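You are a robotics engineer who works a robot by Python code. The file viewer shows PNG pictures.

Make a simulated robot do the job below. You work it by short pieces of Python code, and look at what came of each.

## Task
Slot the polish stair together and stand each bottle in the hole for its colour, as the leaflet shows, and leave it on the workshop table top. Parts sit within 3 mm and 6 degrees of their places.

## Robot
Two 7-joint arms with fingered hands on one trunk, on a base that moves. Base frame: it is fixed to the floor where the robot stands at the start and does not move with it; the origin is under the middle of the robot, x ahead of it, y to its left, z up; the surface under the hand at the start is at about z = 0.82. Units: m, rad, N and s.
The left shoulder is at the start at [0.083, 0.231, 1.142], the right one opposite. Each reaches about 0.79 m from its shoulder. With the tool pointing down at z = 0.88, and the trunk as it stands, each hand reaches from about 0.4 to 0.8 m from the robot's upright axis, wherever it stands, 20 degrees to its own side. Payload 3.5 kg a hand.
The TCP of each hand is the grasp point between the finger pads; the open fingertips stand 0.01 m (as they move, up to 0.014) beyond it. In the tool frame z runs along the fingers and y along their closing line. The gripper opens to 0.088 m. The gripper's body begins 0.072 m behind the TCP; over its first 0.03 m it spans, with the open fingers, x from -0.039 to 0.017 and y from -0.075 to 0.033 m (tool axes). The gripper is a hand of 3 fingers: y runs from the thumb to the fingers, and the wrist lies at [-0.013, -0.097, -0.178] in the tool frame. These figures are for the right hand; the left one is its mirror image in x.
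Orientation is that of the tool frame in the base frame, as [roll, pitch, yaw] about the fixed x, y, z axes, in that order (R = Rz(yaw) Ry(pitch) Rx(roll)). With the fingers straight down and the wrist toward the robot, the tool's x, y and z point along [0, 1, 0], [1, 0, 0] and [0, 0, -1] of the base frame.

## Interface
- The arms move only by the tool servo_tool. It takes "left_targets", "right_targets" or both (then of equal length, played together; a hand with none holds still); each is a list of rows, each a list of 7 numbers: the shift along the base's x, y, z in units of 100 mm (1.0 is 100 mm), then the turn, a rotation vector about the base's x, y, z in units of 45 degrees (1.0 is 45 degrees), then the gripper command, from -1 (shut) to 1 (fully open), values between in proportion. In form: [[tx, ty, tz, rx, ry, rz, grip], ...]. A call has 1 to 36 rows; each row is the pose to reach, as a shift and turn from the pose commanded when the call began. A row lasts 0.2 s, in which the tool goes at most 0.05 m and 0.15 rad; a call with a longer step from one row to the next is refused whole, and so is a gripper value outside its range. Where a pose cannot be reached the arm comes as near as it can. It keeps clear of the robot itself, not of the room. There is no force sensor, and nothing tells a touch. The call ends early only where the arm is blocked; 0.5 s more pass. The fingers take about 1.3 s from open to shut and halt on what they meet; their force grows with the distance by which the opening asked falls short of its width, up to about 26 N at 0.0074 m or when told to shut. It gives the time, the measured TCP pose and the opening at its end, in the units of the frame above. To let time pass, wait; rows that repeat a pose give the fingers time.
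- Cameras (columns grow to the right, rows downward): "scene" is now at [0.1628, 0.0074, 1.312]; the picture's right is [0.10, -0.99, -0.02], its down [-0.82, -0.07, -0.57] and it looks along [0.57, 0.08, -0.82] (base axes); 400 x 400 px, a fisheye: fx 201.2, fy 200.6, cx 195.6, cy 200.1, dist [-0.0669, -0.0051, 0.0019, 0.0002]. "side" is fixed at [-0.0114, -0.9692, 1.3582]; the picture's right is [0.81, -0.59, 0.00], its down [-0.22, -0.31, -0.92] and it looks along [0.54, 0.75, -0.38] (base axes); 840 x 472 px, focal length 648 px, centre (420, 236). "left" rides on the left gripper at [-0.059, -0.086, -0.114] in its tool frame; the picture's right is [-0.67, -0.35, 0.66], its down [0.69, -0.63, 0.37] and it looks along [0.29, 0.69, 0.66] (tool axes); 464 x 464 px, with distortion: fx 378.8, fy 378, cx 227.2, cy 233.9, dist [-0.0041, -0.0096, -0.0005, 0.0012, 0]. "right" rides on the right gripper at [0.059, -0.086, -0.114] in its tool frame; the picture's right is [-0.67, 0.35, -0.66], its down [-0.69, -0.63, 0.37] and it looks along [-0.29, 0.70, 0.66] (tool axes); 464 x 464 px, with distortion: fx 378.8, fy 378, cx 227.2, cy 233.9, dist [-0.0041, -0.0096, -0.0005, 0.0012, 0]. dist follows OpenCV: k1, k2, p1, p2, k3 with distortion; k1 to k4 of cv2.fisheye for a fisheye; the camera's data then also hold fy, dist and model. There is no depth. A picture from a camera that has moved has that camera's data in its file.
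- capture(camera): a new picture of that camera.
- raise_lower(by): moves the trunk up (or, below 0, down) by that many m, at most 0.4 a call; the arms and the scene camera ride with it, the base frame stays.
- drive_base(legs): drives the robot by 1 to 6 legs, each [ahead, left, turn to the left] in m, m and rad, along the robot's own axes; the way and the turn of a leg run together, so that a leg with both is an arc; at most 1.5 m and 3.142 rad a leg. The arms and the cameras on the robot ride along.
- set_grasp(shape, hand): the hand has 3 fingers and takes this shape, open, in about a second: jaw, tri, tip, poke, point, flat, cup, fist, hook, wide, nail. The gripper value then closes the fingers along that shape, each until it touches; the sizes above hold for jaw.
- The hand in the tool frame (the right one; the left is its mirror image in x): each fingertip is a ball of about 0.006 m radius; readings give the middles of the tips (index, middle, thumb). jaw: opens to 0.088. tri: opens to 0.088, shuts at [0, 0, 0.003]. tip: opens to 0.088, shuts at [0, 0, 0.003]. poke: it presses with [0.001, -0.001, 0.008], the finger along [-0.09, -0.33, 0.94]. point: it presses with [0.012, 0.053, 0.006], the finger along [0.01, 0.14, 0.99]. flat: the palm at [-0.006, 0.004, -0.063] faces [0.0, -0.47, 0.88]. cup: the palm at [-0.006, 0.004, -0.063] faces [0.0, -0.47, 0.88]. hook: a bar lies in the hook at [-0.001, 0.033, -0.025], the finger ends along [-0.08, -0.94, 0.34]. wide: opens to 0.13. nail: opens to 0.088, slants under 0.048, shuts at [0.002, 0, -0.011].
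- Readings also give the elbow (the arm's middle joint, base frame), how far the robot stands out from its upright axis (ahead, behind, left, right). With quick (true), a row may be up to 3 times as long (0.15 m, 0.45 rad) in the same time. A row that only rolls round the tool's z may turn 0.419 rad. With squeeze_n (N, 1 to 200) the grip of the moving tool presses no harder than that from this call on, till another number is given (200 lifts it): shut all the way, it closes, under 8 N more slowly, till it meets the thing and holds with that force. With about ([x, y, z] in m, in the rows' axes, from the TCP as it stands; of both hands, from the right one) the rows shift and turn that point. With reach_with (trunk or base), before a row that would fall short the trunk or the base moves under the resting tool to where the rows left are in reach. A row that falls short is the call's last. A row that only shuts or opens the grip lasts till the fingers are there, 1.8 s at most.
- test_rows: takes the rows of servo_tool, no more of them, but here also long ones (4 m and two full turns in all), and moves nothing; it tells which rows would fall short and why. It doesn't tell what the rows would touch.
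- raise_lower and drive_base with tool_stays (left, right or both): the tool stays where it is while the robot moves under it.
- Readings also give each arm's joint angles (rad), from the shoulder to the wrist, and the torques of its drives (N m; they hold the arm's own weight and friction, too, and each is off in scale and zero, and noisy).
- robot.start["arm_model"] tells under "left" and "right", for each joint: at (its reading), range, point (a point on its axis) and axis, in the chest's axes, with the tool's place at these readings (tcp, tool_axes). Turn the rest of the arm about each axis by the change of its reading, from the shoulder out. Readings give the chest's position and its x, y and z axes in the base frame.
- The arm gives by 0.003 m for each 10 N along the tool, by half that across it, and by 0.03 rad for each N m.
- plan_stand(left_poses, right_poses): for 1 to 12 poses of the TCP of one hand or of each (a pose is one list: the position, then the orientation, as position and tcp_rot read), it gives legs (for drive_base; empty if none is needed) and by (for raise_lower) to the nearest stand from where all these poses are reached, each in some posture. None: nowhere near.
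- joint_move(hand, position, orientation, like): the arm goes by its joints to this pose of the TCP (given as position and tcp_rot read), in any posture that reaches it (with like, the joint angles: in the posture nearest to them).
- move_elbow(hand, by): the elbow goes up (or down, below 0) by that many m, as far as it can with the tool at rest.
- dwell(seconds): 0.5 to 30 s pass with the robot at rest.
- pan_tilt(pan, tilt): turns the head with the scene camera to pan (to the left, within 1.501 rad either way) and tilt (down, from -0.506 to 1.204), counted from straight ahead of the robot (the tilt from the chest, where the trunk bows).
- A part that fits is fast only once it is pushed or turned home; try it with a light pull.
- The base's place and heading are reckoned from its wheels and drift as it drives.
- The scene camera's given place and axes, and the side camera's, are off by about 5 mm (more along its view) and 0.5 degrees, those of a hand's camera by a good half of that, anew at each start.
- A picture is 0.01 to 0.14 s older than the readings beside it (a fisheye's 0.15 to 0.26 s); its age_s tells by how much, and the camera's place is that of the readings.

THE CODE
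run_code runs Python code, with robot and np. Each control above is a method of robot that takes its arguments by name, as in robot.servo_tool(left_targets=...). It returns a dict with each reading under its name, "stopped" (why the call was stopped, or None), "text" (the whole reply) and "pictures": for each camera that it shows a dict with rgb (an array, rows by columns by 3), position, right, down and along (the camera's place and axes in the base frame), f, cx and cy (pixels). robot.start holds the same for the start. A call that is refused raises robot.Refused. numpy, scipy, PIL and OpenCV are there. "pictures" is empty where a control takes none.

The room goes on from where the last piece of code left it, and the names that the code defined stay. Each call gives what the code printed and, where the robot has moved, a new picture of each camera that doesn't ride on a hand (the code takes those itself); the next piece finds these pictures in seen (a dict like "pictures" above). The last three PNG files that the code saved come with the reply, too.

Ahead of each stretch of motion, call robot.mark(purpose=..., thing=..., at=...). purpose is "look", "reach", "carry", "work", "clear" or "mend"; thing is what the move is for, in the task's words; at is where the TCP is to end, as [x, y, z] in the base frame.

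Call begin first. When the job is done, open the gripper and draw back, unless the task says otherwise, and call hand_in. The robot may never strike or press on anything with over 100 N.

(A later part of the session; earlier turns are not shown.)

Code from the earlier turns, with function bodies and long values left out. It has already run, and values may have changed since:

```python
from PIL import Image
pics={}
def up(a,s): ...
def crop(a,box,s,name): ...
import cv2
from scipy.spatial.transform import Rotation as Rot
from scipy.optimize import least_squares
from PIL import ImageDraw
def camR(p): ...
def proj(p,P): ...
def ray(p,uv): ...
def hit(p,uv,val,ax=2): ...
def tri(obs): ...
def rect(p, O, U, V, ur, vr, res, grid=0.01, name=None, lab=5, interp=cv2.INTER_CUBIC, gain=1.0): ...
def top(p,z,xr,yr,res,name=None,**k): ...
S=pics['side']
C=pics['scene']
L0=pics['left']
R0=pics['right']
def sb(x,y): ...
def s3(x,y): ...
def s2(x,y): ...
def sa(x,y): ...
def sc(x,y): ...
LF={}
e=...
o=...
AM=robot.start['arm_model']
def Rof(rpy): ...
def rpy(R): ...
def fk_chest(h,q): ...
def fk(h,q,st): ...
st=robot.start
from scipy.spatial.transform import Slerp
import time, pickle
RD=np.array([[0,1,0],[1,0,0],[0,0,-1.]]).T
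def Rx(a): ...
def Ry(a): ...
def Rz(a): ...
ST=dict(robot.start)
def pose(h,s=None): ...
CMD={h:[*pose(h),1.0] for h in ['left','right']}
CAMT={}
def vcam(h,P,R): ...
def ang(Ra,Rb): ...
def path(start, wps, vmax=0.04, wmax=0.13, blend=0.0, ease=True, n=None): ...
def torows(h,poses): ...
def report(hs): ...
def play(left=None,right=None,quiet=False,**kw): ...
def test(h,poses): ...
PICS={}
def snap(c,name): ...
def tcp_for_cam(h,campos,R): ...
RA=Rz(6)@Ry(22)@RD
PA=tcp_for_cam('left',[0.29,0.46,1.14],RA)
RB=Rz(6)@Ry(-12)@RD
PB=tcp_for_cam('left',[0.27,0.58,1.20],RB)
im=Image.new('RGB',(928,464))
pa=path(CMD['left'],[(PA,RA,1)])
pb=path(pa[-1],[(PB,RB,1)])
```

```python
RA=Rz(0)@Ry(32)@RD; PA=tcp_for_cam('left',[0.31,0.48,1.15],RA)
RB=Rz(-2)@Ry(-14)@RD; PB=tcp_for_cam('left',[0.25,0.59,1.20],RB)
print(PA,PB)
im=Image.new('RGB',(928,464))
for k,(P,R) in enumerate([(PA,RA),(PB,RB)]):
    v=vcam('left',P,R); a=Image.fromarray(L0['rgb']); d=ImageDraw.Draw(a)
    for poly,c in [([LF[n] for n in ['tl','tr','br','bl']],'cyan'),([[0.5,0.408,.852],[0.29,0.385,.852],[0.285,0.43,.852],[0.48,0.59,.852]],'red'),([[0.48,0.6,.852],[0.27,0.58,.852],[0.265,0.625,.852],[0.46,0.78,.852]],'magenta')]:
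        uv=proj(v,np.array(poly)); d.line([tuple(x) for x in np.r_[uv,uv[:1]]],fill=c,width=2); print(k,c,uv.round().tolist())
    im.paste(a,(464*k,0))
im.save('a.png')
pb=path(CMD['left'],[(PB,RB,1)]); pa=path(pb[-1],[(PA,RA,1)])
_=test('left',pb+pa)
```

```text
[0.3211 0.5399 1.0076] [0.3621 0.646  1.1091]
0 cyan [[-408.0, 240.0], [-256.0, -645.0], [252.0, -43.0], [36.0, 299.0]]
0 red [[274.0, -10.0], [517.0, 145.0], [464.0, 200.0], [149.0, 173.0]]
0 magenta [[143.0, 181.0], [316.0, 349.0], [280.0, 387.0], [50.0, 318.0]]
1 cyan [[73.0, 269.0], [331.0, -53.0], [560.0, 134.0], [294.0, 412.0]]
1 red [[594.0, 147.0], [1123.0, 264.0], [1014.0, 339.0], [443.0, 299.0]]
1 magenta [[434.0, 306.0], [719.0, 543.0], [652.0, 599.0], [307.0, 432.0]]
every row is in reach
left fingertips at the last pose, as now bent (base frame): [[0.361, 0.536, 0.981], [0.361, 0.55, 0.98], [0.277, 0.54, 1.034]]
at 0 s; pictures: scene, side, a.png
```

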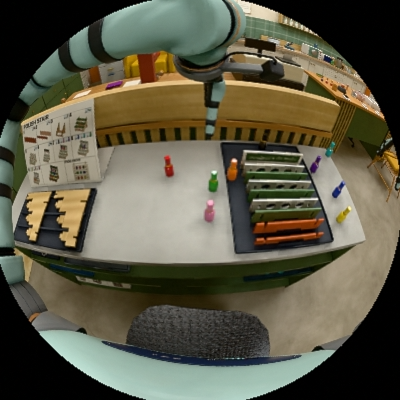

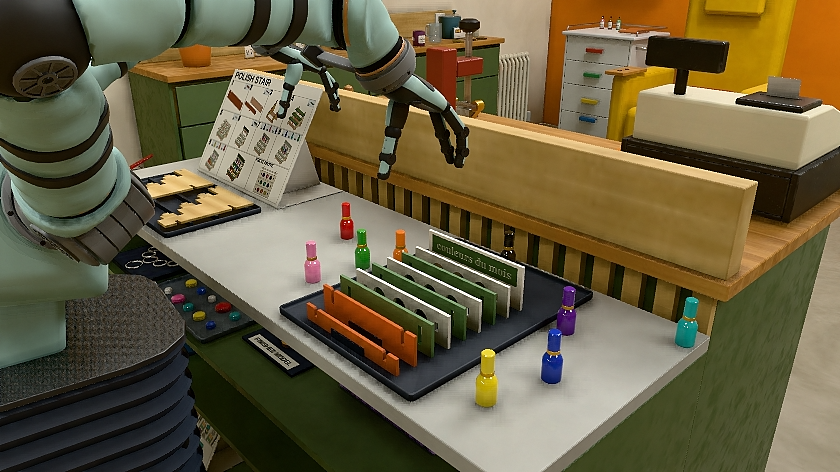

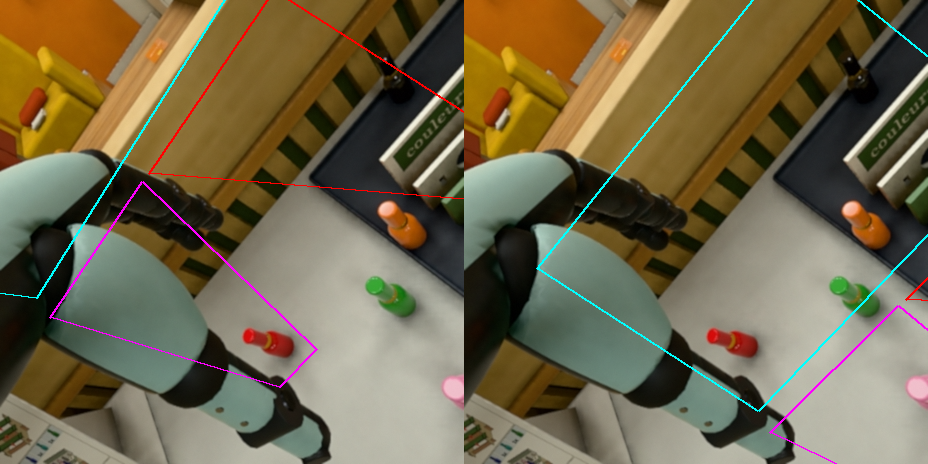

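```python
nl=np.cross(LF['tr']-LF['bl'],LF['tl']-LF['br']); nl/=np.linalg.norm(nl); cl=np.mean([LF[n] for n in ['tl','tr','br','bl']],0)
def hitpl(p,uv,c,n):
    d=ray(p,uv); return p['position']+d*((c-p['position'])@n)/(d@n)
pan={k:hitpl(C,sc(*v),cl,nl) for k,v in dict(s1=(212,348),s2=(310,315),s3=(425,280),s4=(565,240),s5=(232,480),s8=(580,405),s9=(255,615),fin=(378,585),ab=(570,570),ab2=(630,630)).items()}
RB=Rz(-14)@Ry(-7)@RD; PB=tcp_for_cam('left',[0.26,0.60,1.20],RB)
v=vcam('left',PB,RB); print({k:proj(v,x).round().tolist() for k,x in pan.items()},PB)
ok=all(20<c<445 for k in ['s4','ab','ab2','s9'] for c in proj(v,pan[k]))
if ok:
    robot.mark(purpose='look',thing='leaflet',at=PB.tolist())
    play(left=path(CMD['left'],[(PB,RB,1)],vmax=0.045))
    p=snap('left','LB'); up(p['rgb'],2.5).save('a.png')
    U=LF['br']-LF['bl']+LF['tr']-LF['tl']; U/=np.linalg.norm(U); V=np.cross(U,nl); V*=-np.sign(V[2])
    rect(p,cl,U,V,(-.25,.25),(-.18,.18),0.00035,grid=0,name='b.png')
```

```text
{'s1': [112.0, 307.0], 's2': [165.0, 226.0], 's3': [215.0, 148.0], 's4': [264.0, 70.0], 's5': [184.0, 341.0], 's8': [332.0, 110.0], 's9': [254.0, 380.0], 'fin': [311.0, 279.0], 'ab': [388.0, 167.0], 'ab2': [430.0, 158.0]} [0.3698 0.6343 1.0963]
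left pos [0.3682 0.6352 1.0953] err mm [-1.6  0.9 -1. ] rot err deg [-0.13 -0.05  0.15] open 0.0875 q [1.735, 2.232, -1.595, 1.377, 2.754, -1.333, -0.454]
t 3.9
at 4 s; pictures: scene, side, a.png, b.png
```

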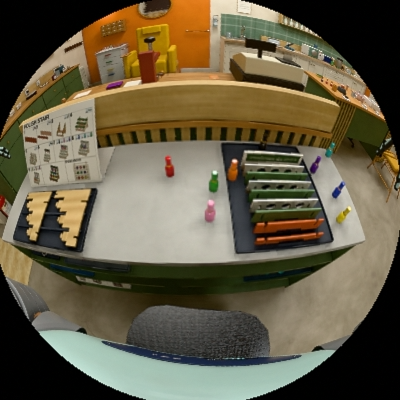

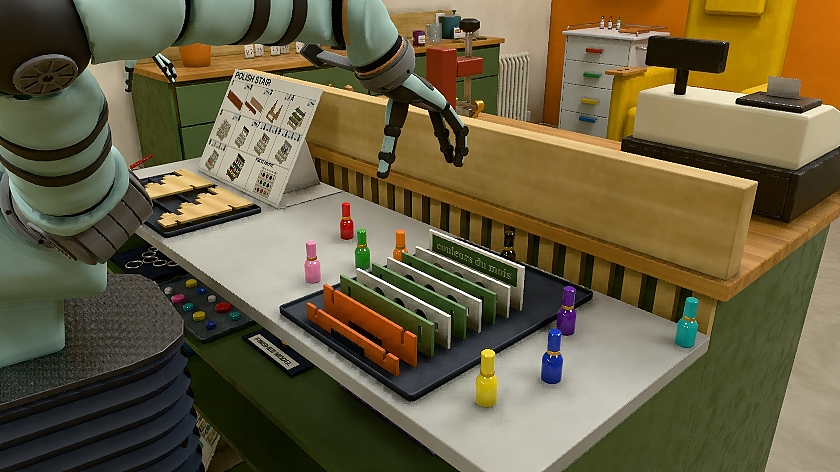

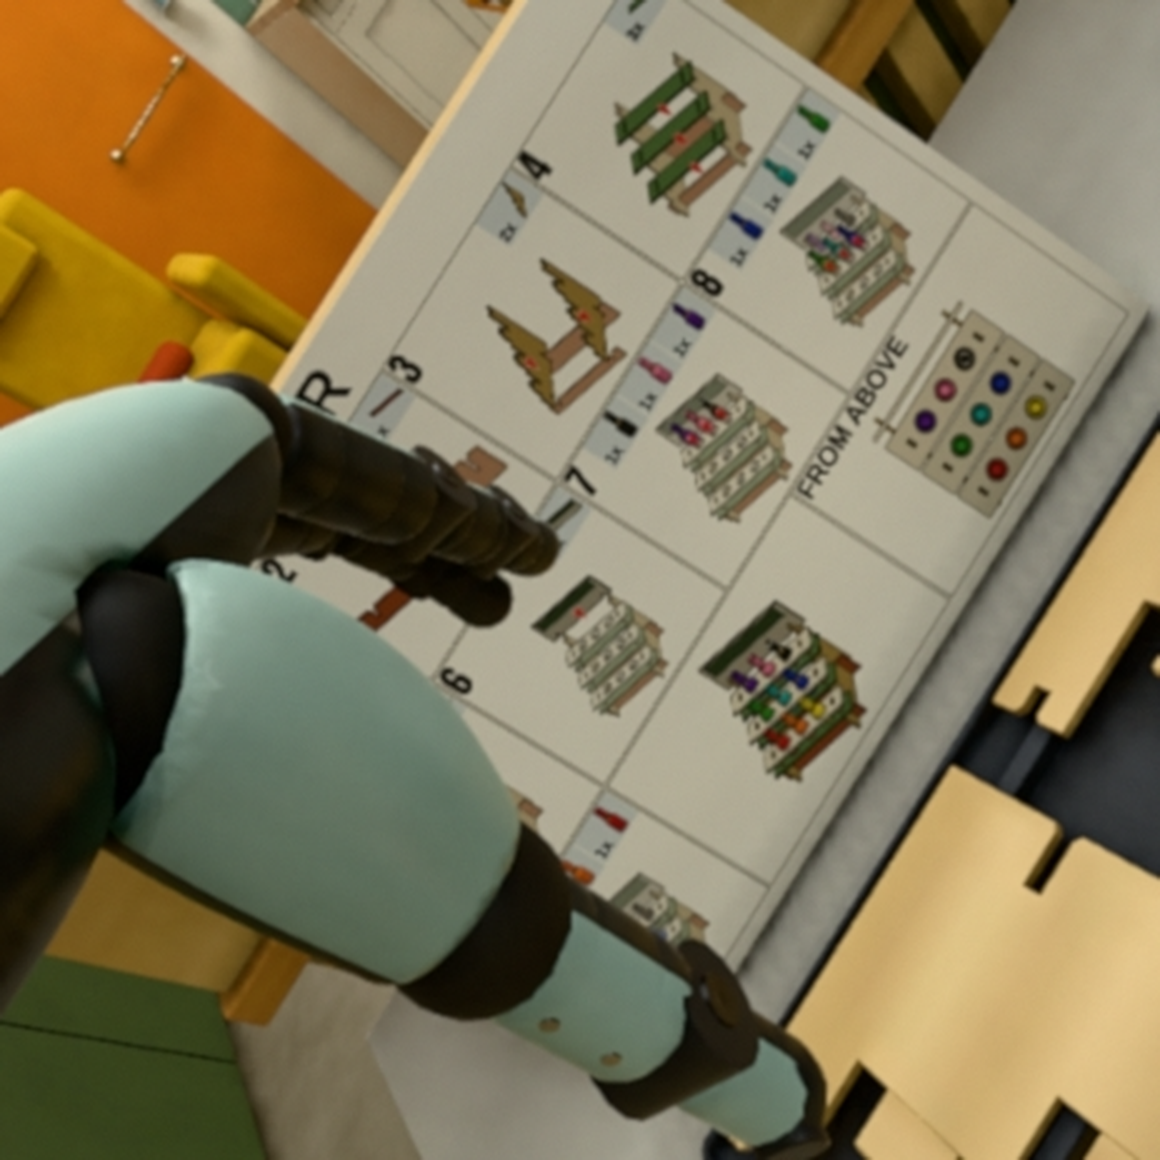

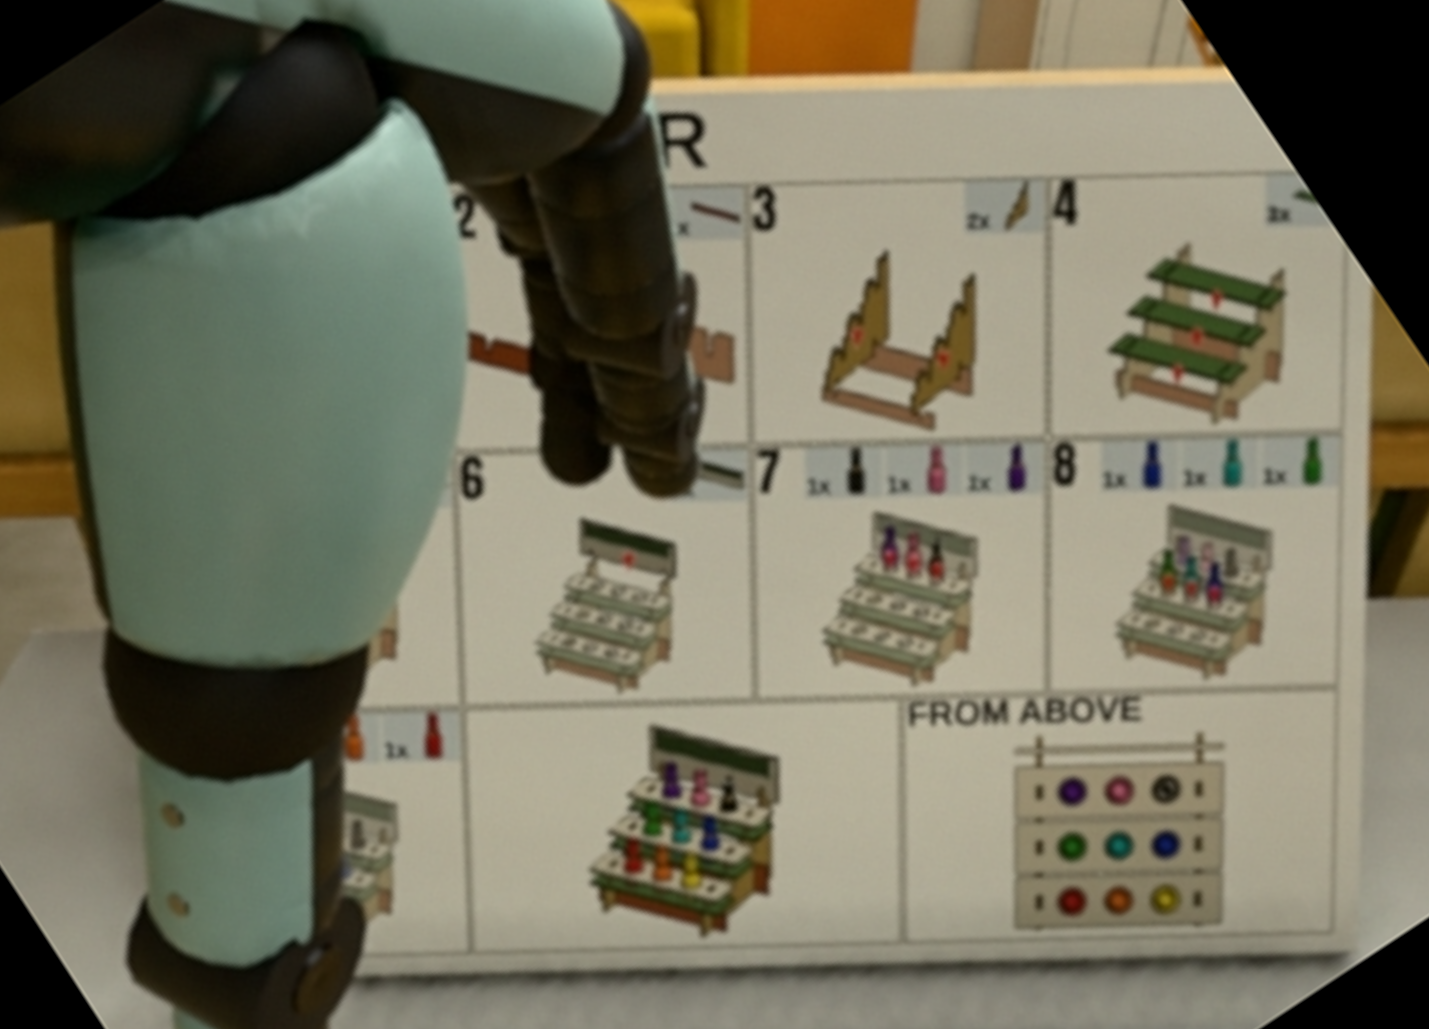

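```python
p=PICS['LB']
def s25(x,y): return ((x+.5)/2.5-.5,(y+.5)/2.5-.5)
print(tri([(p,s25(953,766)),(S,sa(500,738)),(C,sc(362,712))]))
c1=np.array([[0.5,0.408,.852],[0.29,0.385,.852],[0.285,0.43,.852],[0.48,0.59,.852]])
best=None
for yaw in range(-20,21,5):
  for pit in range(15,40,4):
    for cx in [0.29,0.32,0.35]:
      for cy in [0.44,0.47,0.50]:
        R=Rz(yaw)@Ry(pit)@RD; P=tcp_for_cam('left',[cx,cy,1.16],R); uv=proj(vcam('left',P,R),c1)
        m=min(uv.min(),464-uv.max(), 185-uv[3,1] if uv[3,0]<240 else 100)
        if best is None or m>best[0]: best=(m,yaw,pit,cx,cy,P,R,uv)
print(best)
```

```text
(array([0.4727, 0.6033, 0.8545]), [array([-3.7, -3.6]), array([-2.5,  1.9]), array([ 0.1, -0.8])])
(np.float64(11.882216644841549), 5, 31, 0.29, 0.44, array([0.2983, 0.5008, 1.0178]), array([[-0.0872,  0.8539, -0.5131],
       [ 0.9962,  0.0747, -0.0449],
       [ 0.    , -0.515 , -0.8572]]), array([[251.6396,  13.6009],
       [450.6059, 181.0897],
       [400.5024, 226.2396],
       [126.5511, 173.1178]]))
at 4 s; pictures: none, as the robot has not moved
```

```python
RA=Rz(5)@Ry(31)@RD; PA=tcp_for_cam('left',[0.29,0.44,1.17],RA)
robot.mark(purpose='look',thing='side cheeks',at=PA.tolist())
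play(left=path(CMD['left'],[(PA,RA,1)],vmax=0.045))
p=snap('left','LA'); up(p['rgb'],2.5).save('a.png')
top(p,0.854,(0.25,0.55),(0.33,0.68),0.00028,'b.png',grid=0.01)
```

```text
left pos [0.2975 0.4984 1.0297] err mm [-0.8 -2.4  1.9] rot err deg [ 0.19 -0.24 -0.18] open 0.0875 q [1.34, 2.274, -1.237, 1.99, 2.454, -1.611, 0.623]
t 6.5
at 6 s; pictures: scene, side, a.png, b.png
```

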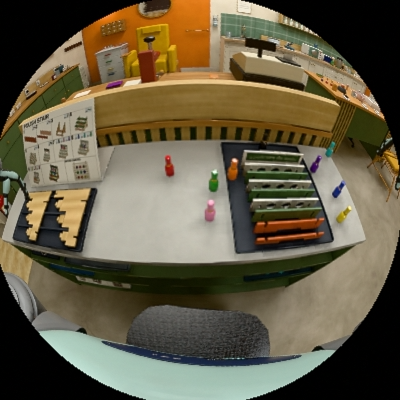

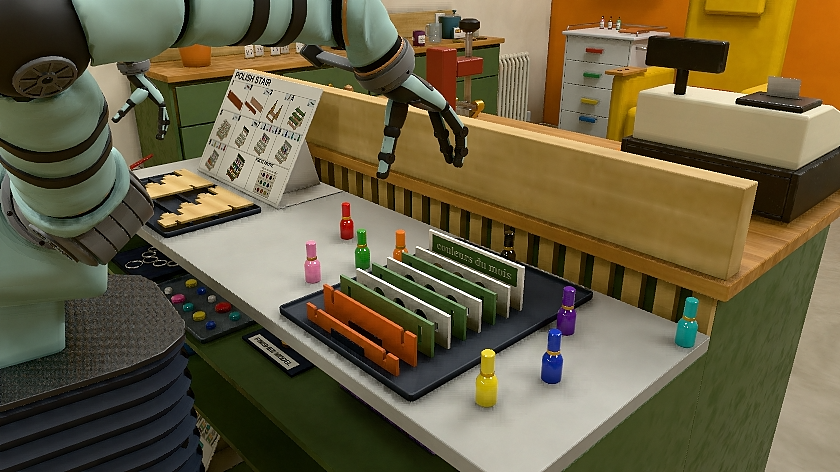

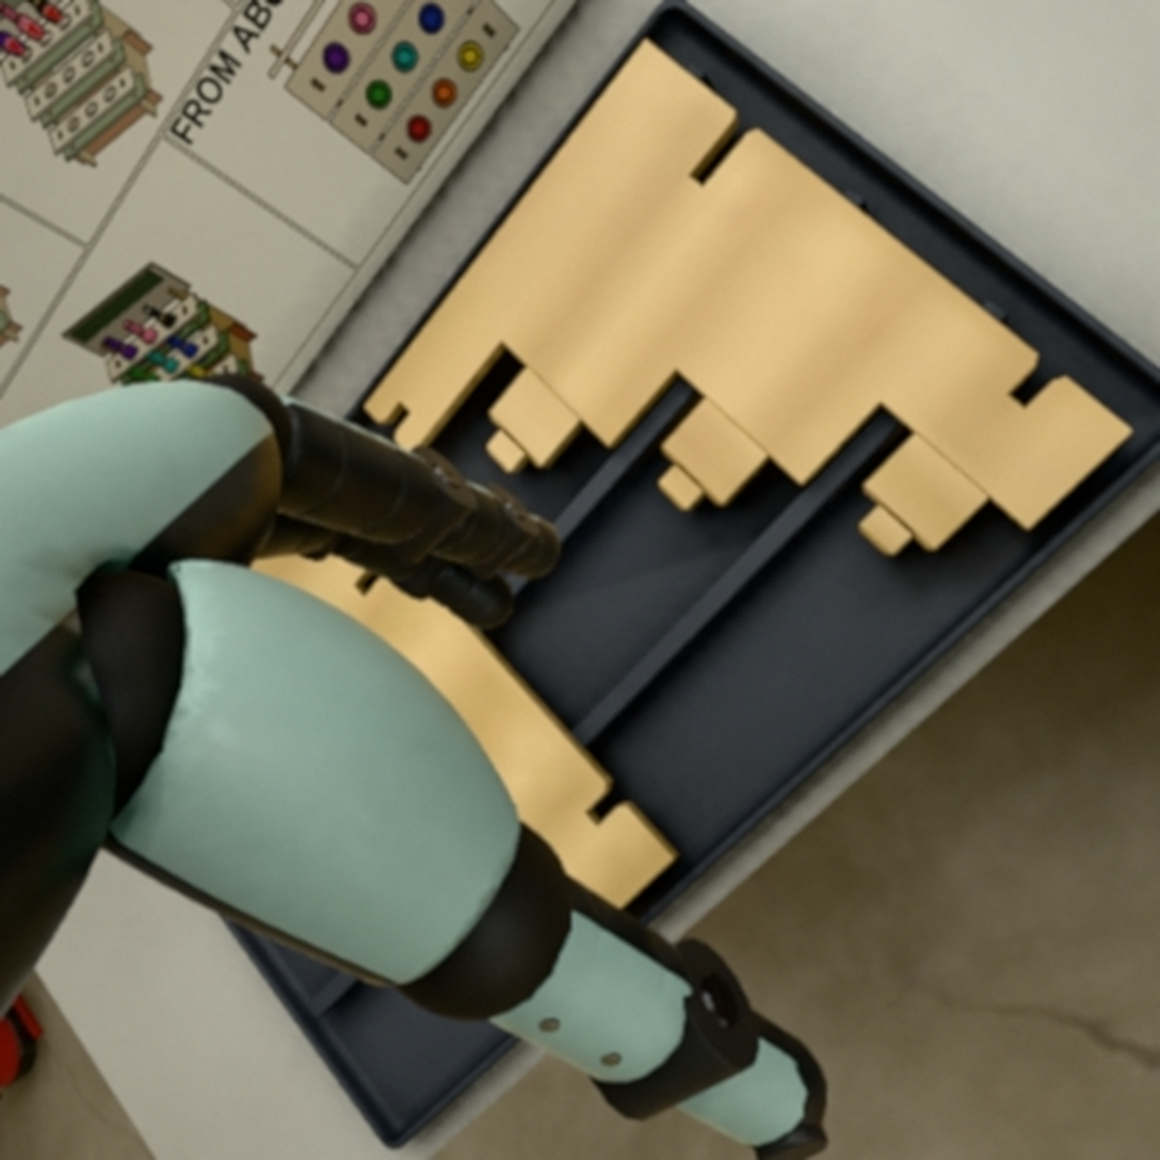

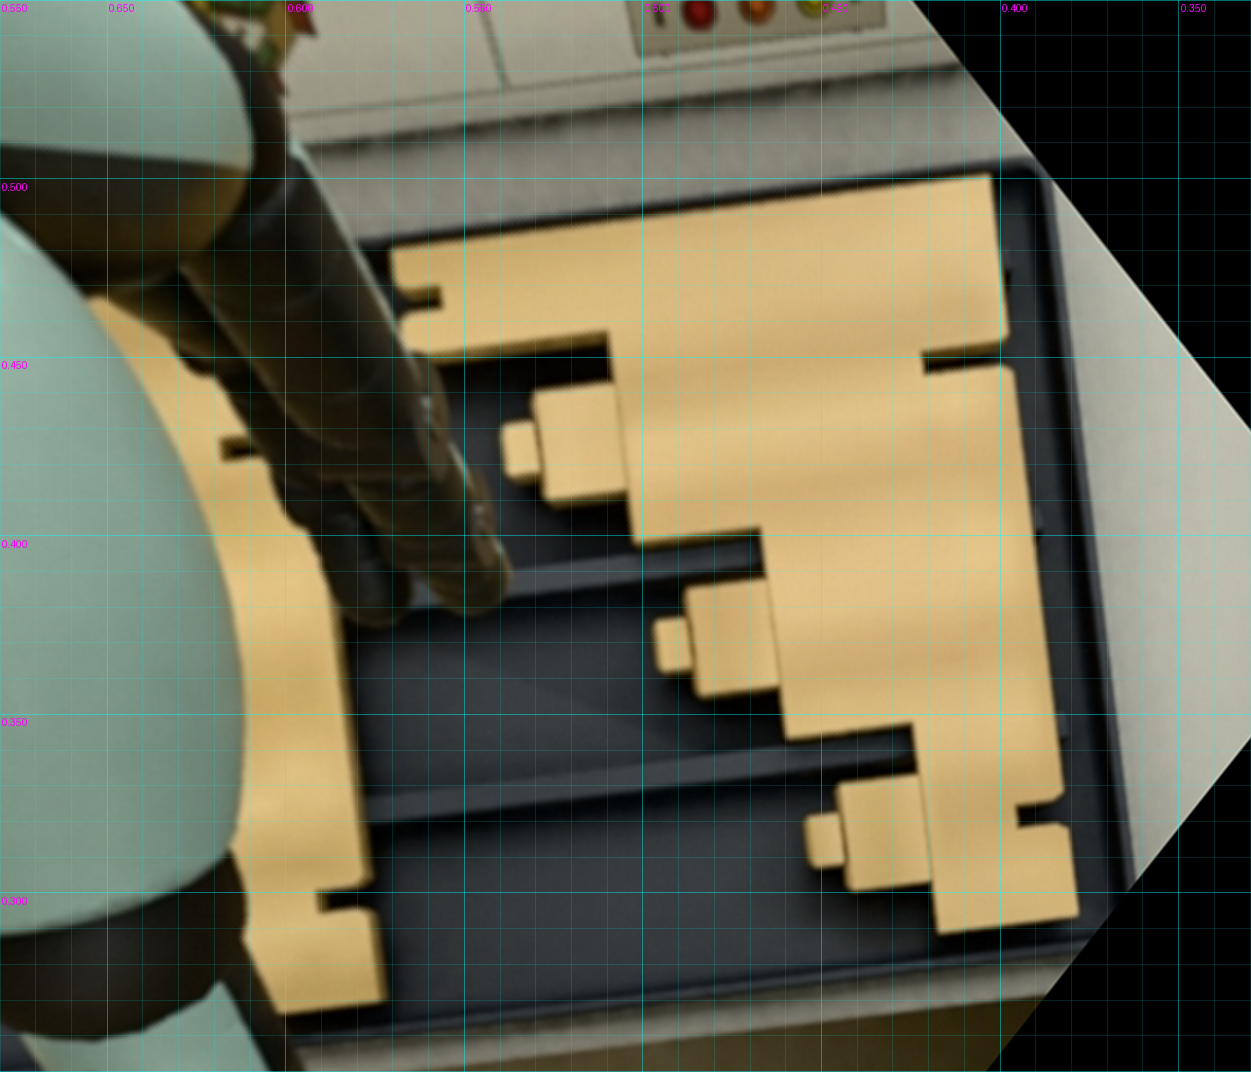

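```python
LA=PICS['LA'];LB=PICS['LB']
print(LA['st']['left_position'],LA['st']['left_tcp_rot'],ST['left_position'],ST['left_tcp_rot'],LA['st']['time'],CMD['left'][0])
print(LB['st']['left_position'])
print(LA['st']['text'])
print(tri([(LA,s25(364,405)),(LB,s25(994,701))]))
print(tri([(LA,s25(502,343)),(LB,s25(1146,602))]))
for a,b in [((335,57),(925,421)),((362,18),(945,390)),((378,93),(961,445)),((404,57),(981,413)),((419,128),(997,469)),((470,56),(1036,406))]:
    print(tri([(LA,s25(*a)),(LB,s25(*b))]))
o=hit(LA,s25(1134,430),0.854); e=hit(LA,s25(646,38),0.854); print(o,e,np.linalg.norm(e-o))
ua=(e-o)/np.linalg.norm(e-o); uh=np.cross([0,0,1],ua); print(np.degrees(np.arctan2(ua[1],ua[0])))
rect(LA,o,ua,uh,(-.01,.22),(.18,-.01),0.00018,grid=0.005,lab=2,name='a.png')
crop(seen['side']['rgb'],(130,160,280,245),9,'b.png')
```

```text
Traceback (most recent call last):
  File "code10", line 3, in <module>
    print(LA['st']['left_position'],LA['st']['left_tcp_rot'],ST['left_position'],ST['left_tcp_rot'],LA['st']['time'],CMD['left'][0])
          ~~~~~~~~^^^^^^^^^^^^^^^^^
KeyError: 'left_position'
at 6 s; pictures: none, as the robot has not moved
```

```python
print(LA['st'])
def snap(c,name):
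    r=robot.capture(camera=c); p=r['pictures'][c]; p['st']={k:v for k,v in ST.items() if k not in('pictures','arm_model')}; p['cam']=c; PICS[name]=p; return p
P,R=pose('left'); print(R.T@(LA['position']-P), camR(LA)@R)
print(ST['text'])
print(tri([(LA,s25(364,405)),(LB,s25(994,701))]))
print(tri([(LA,s25(502,343)),(LB,s25(1146,602))]))
for a,b in [((335,57),(925,421)),((362,18),(945,390)),((378,93),(961,445)),((404,57),(981,413)),((419,128),(997,469)),((470,56),(1036,406))]:
    print(tri([(LA,s25(*a)),(LB,s25(*b))]))
o=hit(LA,s25(1134,430),0.854); e=hit(LA,s25(646,38),0.854); print(o,e,np.linalg.norm(e-o))
ua=(e-o)/np.linalg.norm(e-o); uh=np.cross([0,0,1],ua); print(np.degrees(np.arctan2(ua[1],ua[0])))
rect(LA,o,ua,uh,(-.01,.22),(.18,-.01),0.00018,grid=0.005,lab=2,name='a.png')
crop(seen['side']['rgb'],(130,160,280,245),9,'b.png')
```

```text
{'stopped': None, 'text': 'taken', 'taken': ''}
[-0.0573 -0.0849 -0.1143] [[-0.6711 -0.3477  0.6548]
 [ 0.6849 -0.629   0.3679]
 [ 0.284   0.6954  0.6602]]
time: 6.5
left_position: [0.2975, 0.4984, 1.0297]
left_tcp_rot: [-2.605, -0.003, 1.655]
left_opening: 0.0875
left_shape: jaw
left_fingertips: [[-0.0049, 0.0488, 0.0018], [0.0088, 0.0496, 0.0021], [0.001, -0.0502, 0.0012]]
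left_joint angles: [1.34, 2.274, -1.237, 1.99, 2.454, -1.611, 0.623]
left_joint torques: [3.81, 5.05, 4.99, -1.66, 0.02, 0.08, 0.17]
left_elbow: [0.0138, 0.502, 1.2533]
right_position: [0.4071, -0.3825, 1.1426]
right_tcp_rot: [-3.14, 0.001, 1.571]
right_opening: 0.0874
right_shape: jaw
right_fingertips: [[0.0048, 0.0482, 0.0024], [-0.0095, 0.05, 0.0029], [0.0004, -0.0504, 0.0007]]
right_joint angles: [0.785, 2.403, -0.421, 2.079, 2.416, -1.035, 0.644]
right_joint torques: [3.55, 6.98, 4.08, -3.49, -0.05, 0.25, 0.02]
right_elbow: [0.0316, -0.4562, 1.3236]
left joints allow a turn about the tool's z of: [0.698, -1.222]
trunk travel left (down, up): [-0.2, 0.255]
robot x, y, heading: [0.0005, 0.0003, -0.002]
stands out: [0.472, 0.23, 0.582, 0.53]
chest position: [0.0241, 0.0021, 1.1203]
chest axes: [[0.9848, -0.0001, -0.1735], [0.0, 1.0, -0.0003], [0.1735, 0.0003, 0.9848]]
head pan, tilt: [0.106, 0.789]
(array([0.482 , 0.5733, 0.8437]), [array([2.9, 2.6]), array([-3.5, -2.3])])
(array([0.4578, 0.5118, 0.8443]), [array([2.7, 2.6]), array([-3.7, -2. ])])
(array([0.568 , 0.4875, 0.8819]), [array([2.8, 3. ]), array([-2.5, -1.7])])
(array([0.5698, 0.4711, 0.8817]), [array([2.8, 3.1]), array([-2.5, -1.7])])
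(array([0.5587, 0.4861, 0.8643]), [array([2.8, 3. ]), array([-2.6, -1.8])])
(array([0.559 , 0.4699, 0.8659]), [array([2.6, 2.9]), array([-2.5, -1.6])])
(array([0.5489, 0.4848, 0.8466]), [array([2.5, 2.7]), array([-2.6, -1.7])])
(array([0.5516, 0.4522, 0.8484]), [array([2.5, 2.8]), array([-2.6, -1.6])])
[0.2936 0.3778 0.854 ] [0.5009 0.4028 0.854 ] 0.20878349654336278
6.868953586824881
at 6 s; pictures: a.png, b.png
```

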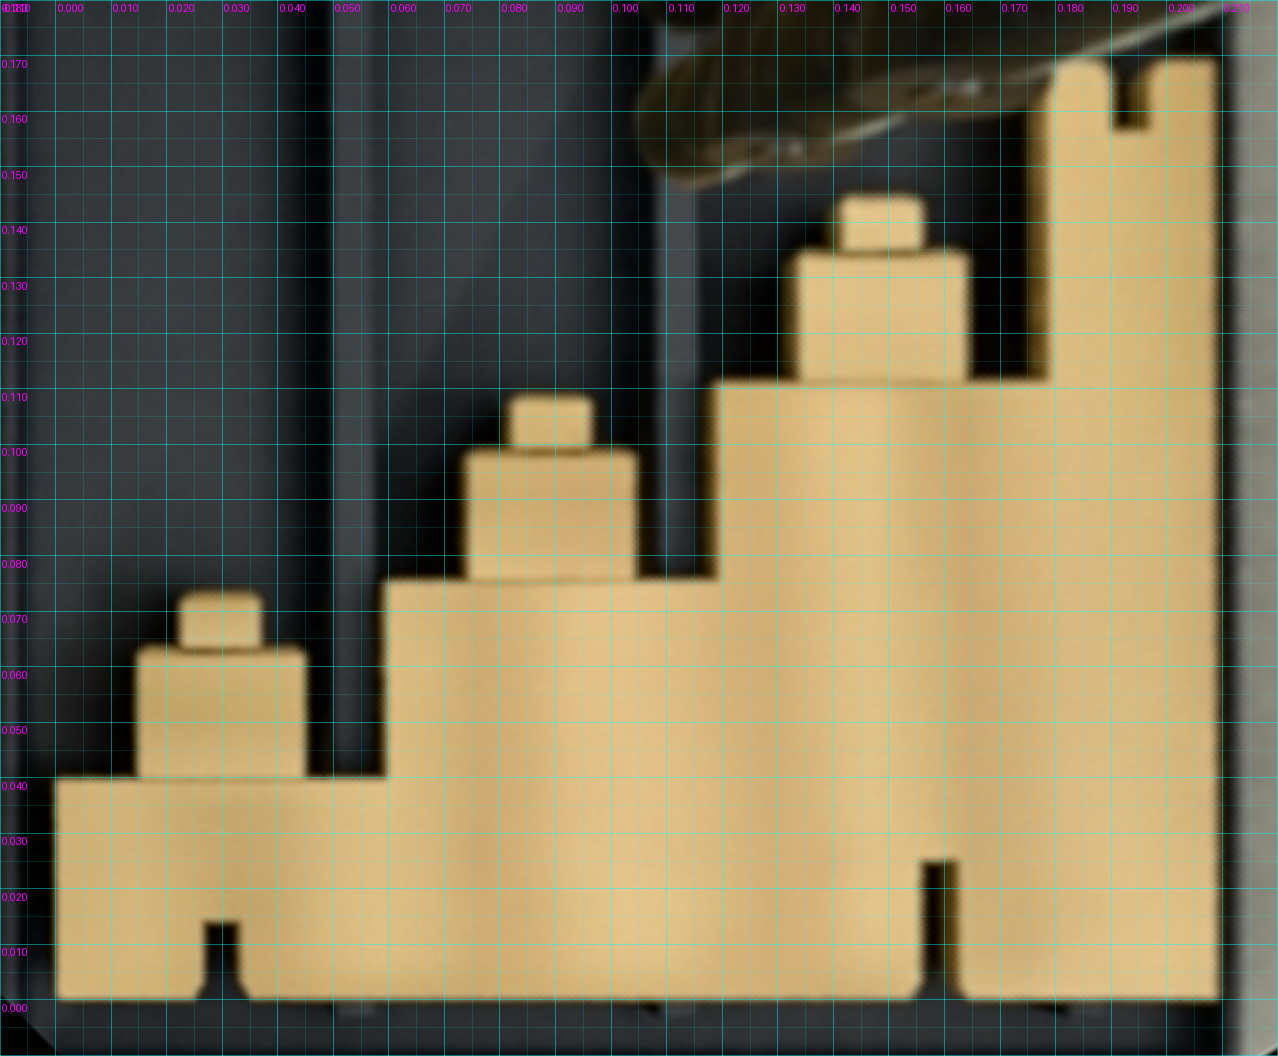

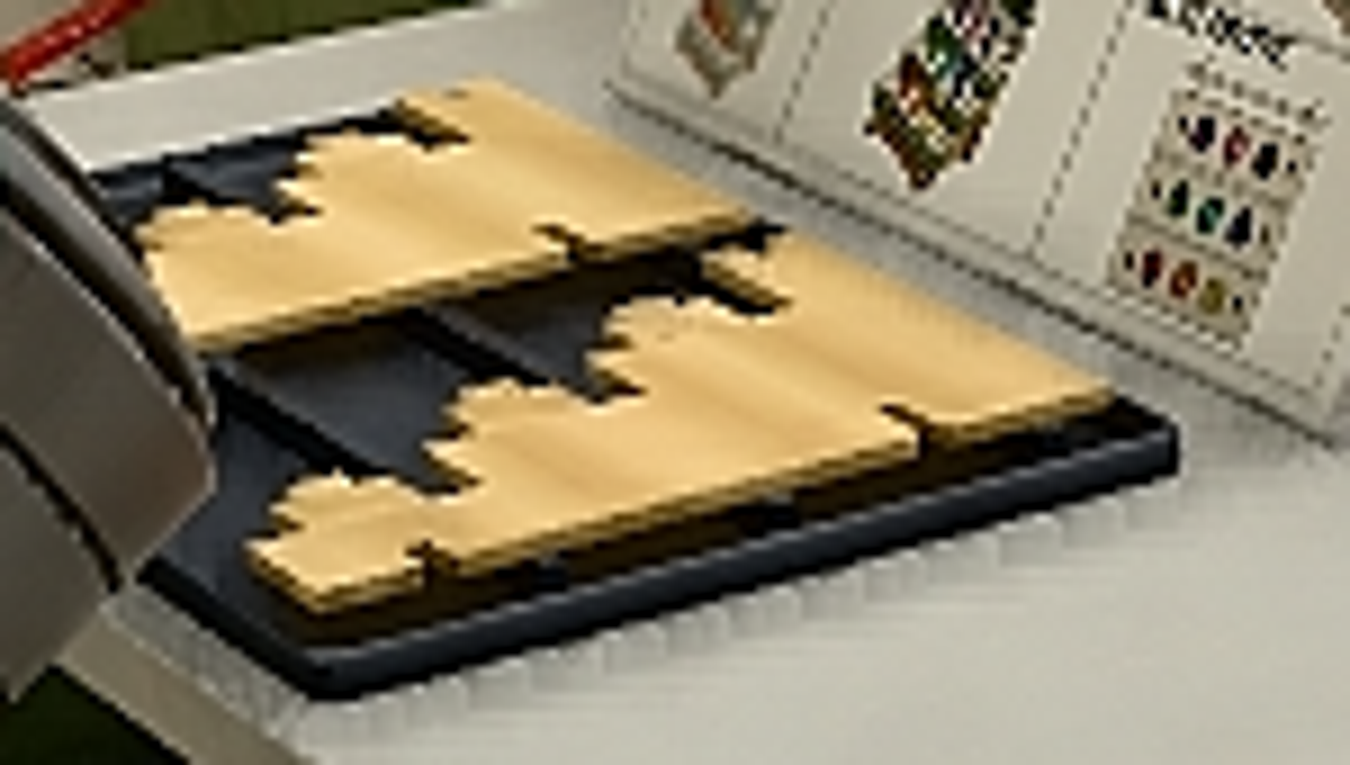

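```python
TNOM={'left':np.array([-0.059,-0.086,-0.114]),'right':np.array([0.059,-0.086,-0.114])}
def ik(h,P,R,q0,st=None,w=1e-3):
    st=st or ST; rg=np.array(AM[h]['range'])
    def f(q):
        p,Rq,_,_=fk(h,q,st); return np.r_[(p-P),0.2*Rot.from_matrix(Rq@R.T).as_rotvec(),w*(q-q0)]
    s=least_squares(f,np.clip(q0,rg[:,0]+.02,rg[:,1]-.02),bounds=(rg[:,0]+.01,rg[:,1]-.01),max_nfev=40)
    return s.x,np.linalg.norm(s.fun[:6])
def frame(O,psi):
    R=Rz(psi); return np.array(O,float),R
RF=np.array([[0,-1,0],[0,0,-1],[1,0,0.]]).T   # fingers ahead, fingers below thumb
def txt(r): return r['text'].split('\nleft fingertips')[0].split('\nright fingertips')[0]
def test(h,poses):
    k=int(np.ceil(len(poses)/36)); ps=poses[::-1][::k][::-1]
    r=robot.test_rows(**{h+'_targets':torows(h,ps)}); print(txt(r)); return r
Rp=Rz(6.5)@RD; Pp=np.array([0.456,-0.219,0.878])
for psi in [6.5,16,26]:
  for sgn in [1,-1]:
    Rs=Rz(psi); Cn=np.array([0.44,0.245,0.82]); O=Cn-0.105*Rs[:,0]
    Rpl=Rs@RF; Ppl=O+Rs@[0.012,0,0.043]
    rv=Rot.from_matrix(Rpl@Rp.T).as_rotvec(); a=np.linalg.norm(rv); ax=rv/a
    if ax[0]<0: ax=-ax; a=2*np.pi-a
    tot=a if sgn>0 else a-2*np.pi
    P1=Pp+[0,0,0.1]; P2=Ppl+[0,0,0.12]
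    w=[(P1,Rp,0),(Pp,Rp,0),(P1,Rp,0)]+[(P1+(P2-P1)*t,Rot.from_rotvec(ax*tot*t).as_matrix()@Rp,0) for t in (1/3,2/3,1)]+[(Ppl,Rpl,0)]
    print(psi,sgn,np.degrees(tot)); r=test('right',path(CMD['right'],w,ease=False))
print(r.keys())
```

```text
6.5 1 180.0
right hand would fall short: row 10, 11, 12, 13, 14, 15, 16, 17, 18, 19, 20 (row 10: joint 1, 2 at its end (1 is at the shoulder); short by 0.013 m and 0.087 rad; no clear posture reaches the last pose from here; it does with the base -0.071 m ahead and 0.071 to the left; it does with the tool turned by [-0.035, 0.367, 0.367] rad about the base axes; with reach_with the robot looks for a place from which the rows are in reach)
6.5 -1 -180.0
right hand would fall short: row 8, 9, 10, 11, 12, 13, 14, 15, 16, 17, 18, 19, 20 (row 8: joint 1, 2 at its end (1 is at the shoulder); short by 0.006 m and 0.035 rad; no clear posture reaches the last pose from here; it does with the base -0.071 m ahead and 0.071 to the left; it does with the tool turned by [-0.035, 0.367, 0.367] rad about the base axes; with reach_with the robot looks for a place from which the rows are in reach)
16 1 173.28633762640342
right hand would fall short: row 10, 11, 12, 13, 14, 15, 16, 17, 18, 19 (row 10: joint 1, 2 at its end (1 is at the shoulder); short by 0.026 m and 0.157 rad; no clear posture reaches the last pose from here; it does with the base -0.071 m ahead and 0.071 to the left; it does with the tool turned by [0.052, -0.175, 0.192] rad about the base axes; with reach_with the robot looks for a place from which the rows are in reach)
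16 -1 -186.71366237359658
right hand would fall short: row 8, 9, 10, 11, 12, 13, 14, 15, 16, 17, 18, 19, 20 (row 8: joint 1, 2 at its end (1 is at the shoulder); short by 0.018 m and 0.122 rad; no clear posture reaches the last pose from here; it does with the base -0.071 m ahead and 0.071 to the left; it does with the tool turned by [0.052, -0.175, 0.192] rad about the base axes; with reach_with the robot looks for a place from which the rows are in reach)
26 1 166.24486058426322
right hand would fall short: row 10, 11, 12, 13, 14, 15, 16, 17, 18, 19 (row 10: joint 1, 2 at its end (1 is at the shoulder); short by 0.004 m and 0.017 rad; another posture of the arm reaches the last pose; with reach_with the robot looks for a place from which the rows are in reach)
26 -1 -193.75513941573678
right hand would fall short: row 8, 9, 10, 11, 12, 13, 14, 15, 16, 17, 18, 19, 20 (row 8: joint 1, 2 at its end (1 is at the shoulder); short by 0.017 m and 0.14 rad; another posture of the arm reaches the last pose; with reach_with the robot looks for a place from which the rows are in reach)
dict_keys(['stopped', 'text', 'right hand would fall short', 'right fingertips at the last pose, as now bent (base frame)', 'pictures'])
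at 6 s; pictures: scene, side
```

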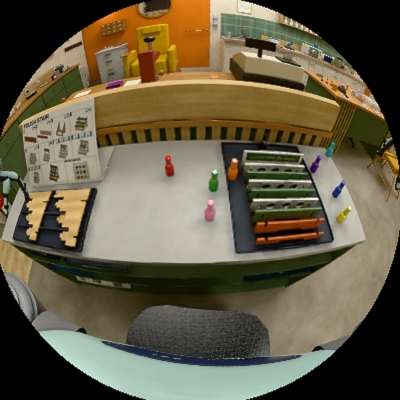

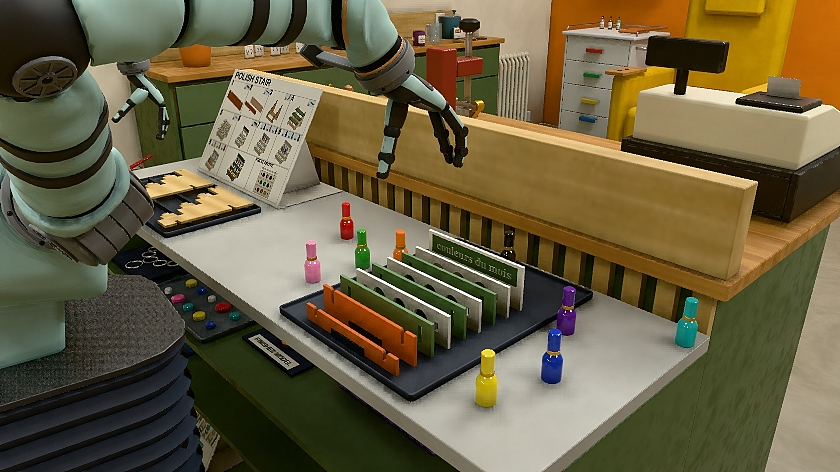

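```python
def rodb(a,th):
    K=np.array([[0,-a[2],a[1]],[a[2],0,-a[0]],[-a[1],a[0],0]]); return np.eye(3)+np.sin(th)[:,None,None]*K+(1-np.cos(th))[:,None,None]*(K@K)
def fkb(h,Q):
    m=AM[h]; n=len(Q); R=np.tile(np.eye(3),(n,1,1)); t=np.zeros((n,3)); pts=[];axs=[]
    for i in range(7):
        a=np.array(m['axis'][i]); a=a/np.linalg.norm(a); p=np.array(m['point'][i])
        pts.append(R@p+t); axs.append(R@a); Ri=rodb(a,Q[:,i]-m['at'][i])
        t=t+np.einsum('nij,nj->ni',R,p-Ri@p); R=R@Ri
    return R@np.array(m['tcp'])+t,R@np.array(m['tool_axes']).T,np.stack(pts,1),np.stack(axs,1)
RC0=np.array(robot.start['chest axes']).T; PC0=np.array(robot.start['chest position'])
def tochest(P,R,base):
    bx,by,hd,dz=base; Rb=Rz(hd); Pl=Rb.T@(np.array(P)-[bx,by,dz]); return RC0.T@(Pl-PC0),RC0.T@Rb.T@R
rng=np.random.default_rng(0)
def ikb(h,Pc,Rc,Q,it=40,mg=0.05):
    rg=np.array(AM[h]['range']); Q=Q.copy()
    for _ in range(it):
        p,R,pts,axs=fkb(h,Q)
        e=np.c_[Pc-p,0.2*Rot.from_matrix(Rc@R.transpose(0,2,1)).as_rotvec()]
        J=np.concatenate([np.cross(axs,p[:,None]-pts),0.2*axs],2).transpose(0,2,1)
        dq=np.einsum('nji,nj->ni',J,np.linalg.solve(J@J.transpose(0,2,1)+1e-4*np.eye(6),e[...,None])[...,0])
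        dq*=np.minimum(1,0.5/(np.abs(dq).max(1,keepdims=True)+1e-9))
        Q=np.clip(Q+dq,rg[:,0]+mg,rg[:,1]-mg)
    return Q,np.linalg.norm(e,axis=1),pts
def sols(h,P,R,base=(0,0,0,0),n=60):
    rg=np.array(AM[h]['range']); Pc,Rc=tochest(P,R,base)
    Q,e,pts=ikb(h,Pc,Rc,rng.uniform(rg[:,0],rg[:,1],(n,7)))
    W=pts@RC0.T+PC0
    # rough body: upright cylinder
    seg=np.concatenate([W[:,3:4]+(W[:,5:6]-W[:,3:4])*t for t in (0,.33,.66,1)],1)
    clr=np.hypot((seg[...,0]-0.02)/1.0,seg[...,1]*0.85).min(1)
    ok=(e<1e-3)&(clr>0.19)&(W[:,3,2]+base[3]>0.93)
    m=np.minimum(Q-rg[:,0],rg[:,1]-Q).min(1)
    return Q[ok],m[ok],W[ok]
def marg(*a,**k):
    Q,m,W=sols(*a,**k); return round(float(m.max()),2) if len(m) else -1
Cn=np.array([0.44,0.245,0.82])
def shelfposes(psi):
    Rs=Rz(psi); O=Cn-0.105*Rs[:,0]
    return [(O+Rs@[0.012,0,0.043],Rs@RF),(O+Rs@[0.012,0,0.10],Rs@RF),(O+Rs@[0.132,0,0.17],Rs@RF)]
picks=[(np.array([0.39,-0.224,0.855]),Rp),(np.array([0.625,-0.198,0.88]),Rp),(np.array([0.658,-0.194,0.90]),Rp)]
t=time.time()
for psi in [6.5,26]:
  for base in [(0,0,0,0),(0,0.1,0,0),(0,0.2,0,0),(-0.05,0.1,0,0),(-0.05,0.2,0,0),(-0.05,0.1,20,0),(0,0,20,0),(-0.05,0.0,20,0),(-0.05,0.15,0,-0.1),(-0.05,0.1,20,-0.1)]:
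    print(psi,base,[marg('right',P,R,base) for P,R in picks],[marg('right',P,R,base) for P,R in shelfposes(psi)])
for psi in [-15,6.5]:
  for base in [(0,0,0,0),(0,-0.1,0,0),(0,-0.2,0,0),(0,-0.3,0,0),(0,-0.1,-20,0),(0,0,-20,0)]:
    print('L',psi,base,[marg('left',P,R,base) for P,R in picks],[marg('left',P,R,base) for P,R in shelfposes(psi)])
print(time.time()-t)
```

```text
6.5 (0, 0, 0, 0) [0.05, 0.95, 1.1] [-1, 0.05, 0.2]
6.5 (0, 0.1, 0, 0) [0.19, 0.98, 1.16] [-1, -1, 0.53]
6.5 (0, 0.2, 0, 0) [0.36, 1.16, 1.16] [-1, -1, 0.43]
6.5 (-0.05, 0.1, 0, 0) [0.29, 1.21, 1.0] [0.38, 0.38, 0.56]
6.5 (-0.05, 0.2, 0, 0) [0.5, 1.02, 0.76] [0.4, 0.18, 0.57]
6.5 (-0.05, 0.1, 20, 0) [0.16, 0.93, 1.08] [0.52, 0.42, 0.57]
6.5 (0, 0, 20, 0) [-1, 0.61, 0.74] [0.24, 0.36, 0.61]
6.5 (-0.05, 0.0, 20, 0) [-1, 0.83, 0.99] [0.41, 0.46, 0.66]
6.5 (-0.05, 0.15, 0, -0.1) [0.37, 1.16, 0.92] [0.43, 0.4, 0.73]
6.5 (-0.05, 0.1, 20, -0.1) [0.1, 0.91, 0.92] [0.37, 0.34, 0.57]
26 (0, 0, 0, 0) [0.05, 0.95, 1.11] [0.31, 0.33, 0.34]
26 (0, 0.1, 0, 0) [0.19, 1.0, 1.16] [-1, -1, 0.62]
26 (0, 0.2, 0, 0) [0.38, 1.16, 1.16] [-1, -1, 0.31]
26 (-0.05, 0.1, 0, 0) [0.29, 1.21, 1.0] [0.48, 0.38, 0.61]
26 (-0.05, 0.2, 0, 0) [0.49, 1.02, 0.76] [0.21, 0.1, 0.46]
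26 (-0.05, 0.1, 20, 0) [0.15, 0.93, 1.08] [0.24, 0.12, 0.43]
26 (0, 0, 20, 0) [-1, 0.61, 0.74] [0.48, 0.45, 0.7]
26 (-0.05, 0.0, 20, 0) [-1, 0.84, 0.99] [0.58, 0.48, 0.8]
26 (-0.05, 0.15, 0, -0.1) [0.38, 1.16, 0.92] [0.19, 0.14, 0.6]
26 (-0.05, 0.1, 20, -0.1) [0.1, 0.91, 1.04] [0.07, -1, 0.42]
L -15 (0, 0, 0, 0) [0.21, -1, -1] [-1, -1, 0.06]
L -15 (0, -0.1, 0, 0) [0.42, 0.51, 0.41] [0.12, -1, 0.16]
L -15 (0, -0.2, 0, 0) [0.26, 0.87, 0.83] [0.37, 0.29, 0.33]
L -15 (0, -0.3, 0, 0) [0.18, 1.02, 1.09] [0.73, 0.5, 0.7]
L -15 (0, -0.1, -20, 0) [0.35, 0.83, 0.95] [0.19, 0.05, -1]
L -15 (0, 0, -20, 0) [0.38, 0.76, 0.64] [-1, -1, -1]
L 6.5 (0, 0, 0, 0) [0.2, -1, -1] [-1, -1, 0.05]
L 6.5 (0, -0.1, 0, 0) [0.47, 0.52, 0.42] [-1, -1, 0.07]
L 6.5 (0, -0.2, 0, 0) [0.16, 0.87, 0.83] [0.1, -1, 0.25]
L 6.5 (0, -0.3, 0, 0) [0.18, 1.01, 1.08] [0.37, 0.28, 0.52]
L 6.5 (0, -0.1, -20, 0) [0.38, 0.88, 1.02] [-1, -1, -1]
L 6.5 (0, 0, -20, 0) [0.5, 0.77, 0.73] [-1, -1, -1]
24.136929035186768
at 6 s; pictures: none, as the robot has not moved
```

```python
o1=np.array([0.2936,0.3778,0.849]); o2=np.array([0.270,0.572,0.849])
def cheekposes(psi,t,Cn=Cn):
    Rs=Rz(psi); O=Cn-0.105*Rs[:,0]; Rk=Rz(6.87)@Rx(-t)@RD; Rl=Rs@Rx(90-t)@RD
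    return [(o+Rz(6.87)@[0.1725,0.122,0],Rk) for o in (o1,o2)]+[(O+Rs@[0.1725,b,0.122+dz],Rl) for b in (0.08,-0.08) for dz in (0,0.08)]
for psi in [-5,6.5,18]:
  for base in [(-0.05,0.05,0,0),(-0.05,0.12,0,0),(-0.08,0.12,0,0),(-0.05,0.1,10,0),(-0.05,0.12,-10,0),(-0.05,0.12,0,-0.08)]:
    print(psi,base,'R',[marg('right',P,R,base) for P,R in picks+shelfposes(psi)],'L',[marg('left',P,R,base) for P,R in cheekposes(psi,15)])
```

```text
-5 (-0.05, 0.05, 0, 0) R [0.22, 1.23, 1.04, -1, 0.11, 0.27] L [0.87, 0.74, 0.46, 0.26, 0.33, 0.33]
-5 (-0.05, 0.12, 0, 0) R [0.32, 1.18, 0.97, 0.28, 0.32, 0.51] L [0.67, 0.8, 0.33, 0.29, 0.22, 0.41]
-5 (-0.08, 0.12, 0, 0) R [0.42, 0.97, 0.66, 0.31, 0.3, 0.53] L [0.78, 1.07, 0.57, 0.55, 0.2, 0.41]
-5 (-0.05, 0.1, 10, 0) R [0.23, 1.08, 1.24, 0.32, 0.18, 0.67] L [0.85, 0.96, 0.56, 0.52, 0.32, 0.31]
-5 (-0.05, 0.12, -10, 0) R [0.44, 0.88, 0.5, 0.13, 0.17, 0.33] L [0.59, 0.7, 0.4, 0.3, 0.18, 0.27]
-5 (-0.05, 0.12, 0, -0.08) R [0.34, 1.22, 0.99, 0.34, 0.41, 0.54] L [0.62, 0.63, 0.19, 0.45, 0.34, 0.23]
6.5 (-0.05, 0.05, 0, 0) R [0.23, 1.23, 1.04, 0.23, 0.26, 0.38] L [0.86, 0.74, 0.15, 0.44, 0.4, 0.29]
6.5 (-0.05, 0.12, 0, 0) R [0.32, 1.18, 0.97, 0.44, 0.47, 0.61] L [0.67, 1.2, 0.42, 0.37, 0.32, 0.43]
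6.5 (-0.08, 0.12, 0, 0) R [0.42, 0.96, 0.66, 0.48, 0.52, 0.63] L [0.78, 0.82, 0.47, 0.38, 0.31, 0.23]
6.5 (-0.05, 0.1, 10, 0) R [0.24, 1.08, 1.24, 0.47, 0.51, 0.75] L [0.84, 0.96, 0.26, 0.44, 0.13, 0.27]
6.5 (-0.05, 0.12, -10, 0) R [0.44, 0.88, 0.5, 0.3, 0.32, 0.39] L [0.61, 1.03, 0.31, 0.18, 0.35, 0.18]
6.5 (-0.05, 0.12, 0, -0.08) R [0.33, 1.21, 0.98, 0.49, 0.52, 0.42] L [0.62, 0.89, 0.31, 0.17, 0.26, 0.13]
18 (-0.05, 0.05, 0, 0) R [0.22, 1.23, 1.04, 0.4, 0.44, 0.5] L [0.86, 0.74, 0.32, 0.2, 0.23, 0.22]
18 (-0.05, 0.12, 0, 0) R [0.32, 1.17, 0.96, 0.5, 0.42, 0.72] L [0.67, 1.2, 0.33, 0.34, -1, 0.13]
18 (-0.08, 0.12, 0, 0) R [0.42, 0.97, 0.66, 0.57, 0.47, 0.72] L [0.78, 1.07, 0.4, 0.35, -1, -1]
18 (-0.05, 0.1, 10, 0) R [0.24, 1.06, 1.24, 0.45, 0.37, 0.65] L [0.84, 0.95, 0.24, 0.46, -1, -1]
18 (-0.05, 0.12, -10, 0) R [0.44, 0.88, 0.5, 0.47, 0.5, 0.53] L [0.6, 1.15, 0.19, 0.27, 0.2, 0.2]
18 (-0.05, 0.12, 0, -0.08) R [0.33, 1.22, 0.98, 0.38, 0.34, 0.73] L [0.6, 0.68, 0.34, 0.31, 0.2, 0.21]
at 6 s; pictures: none, as the robot has not moved
```

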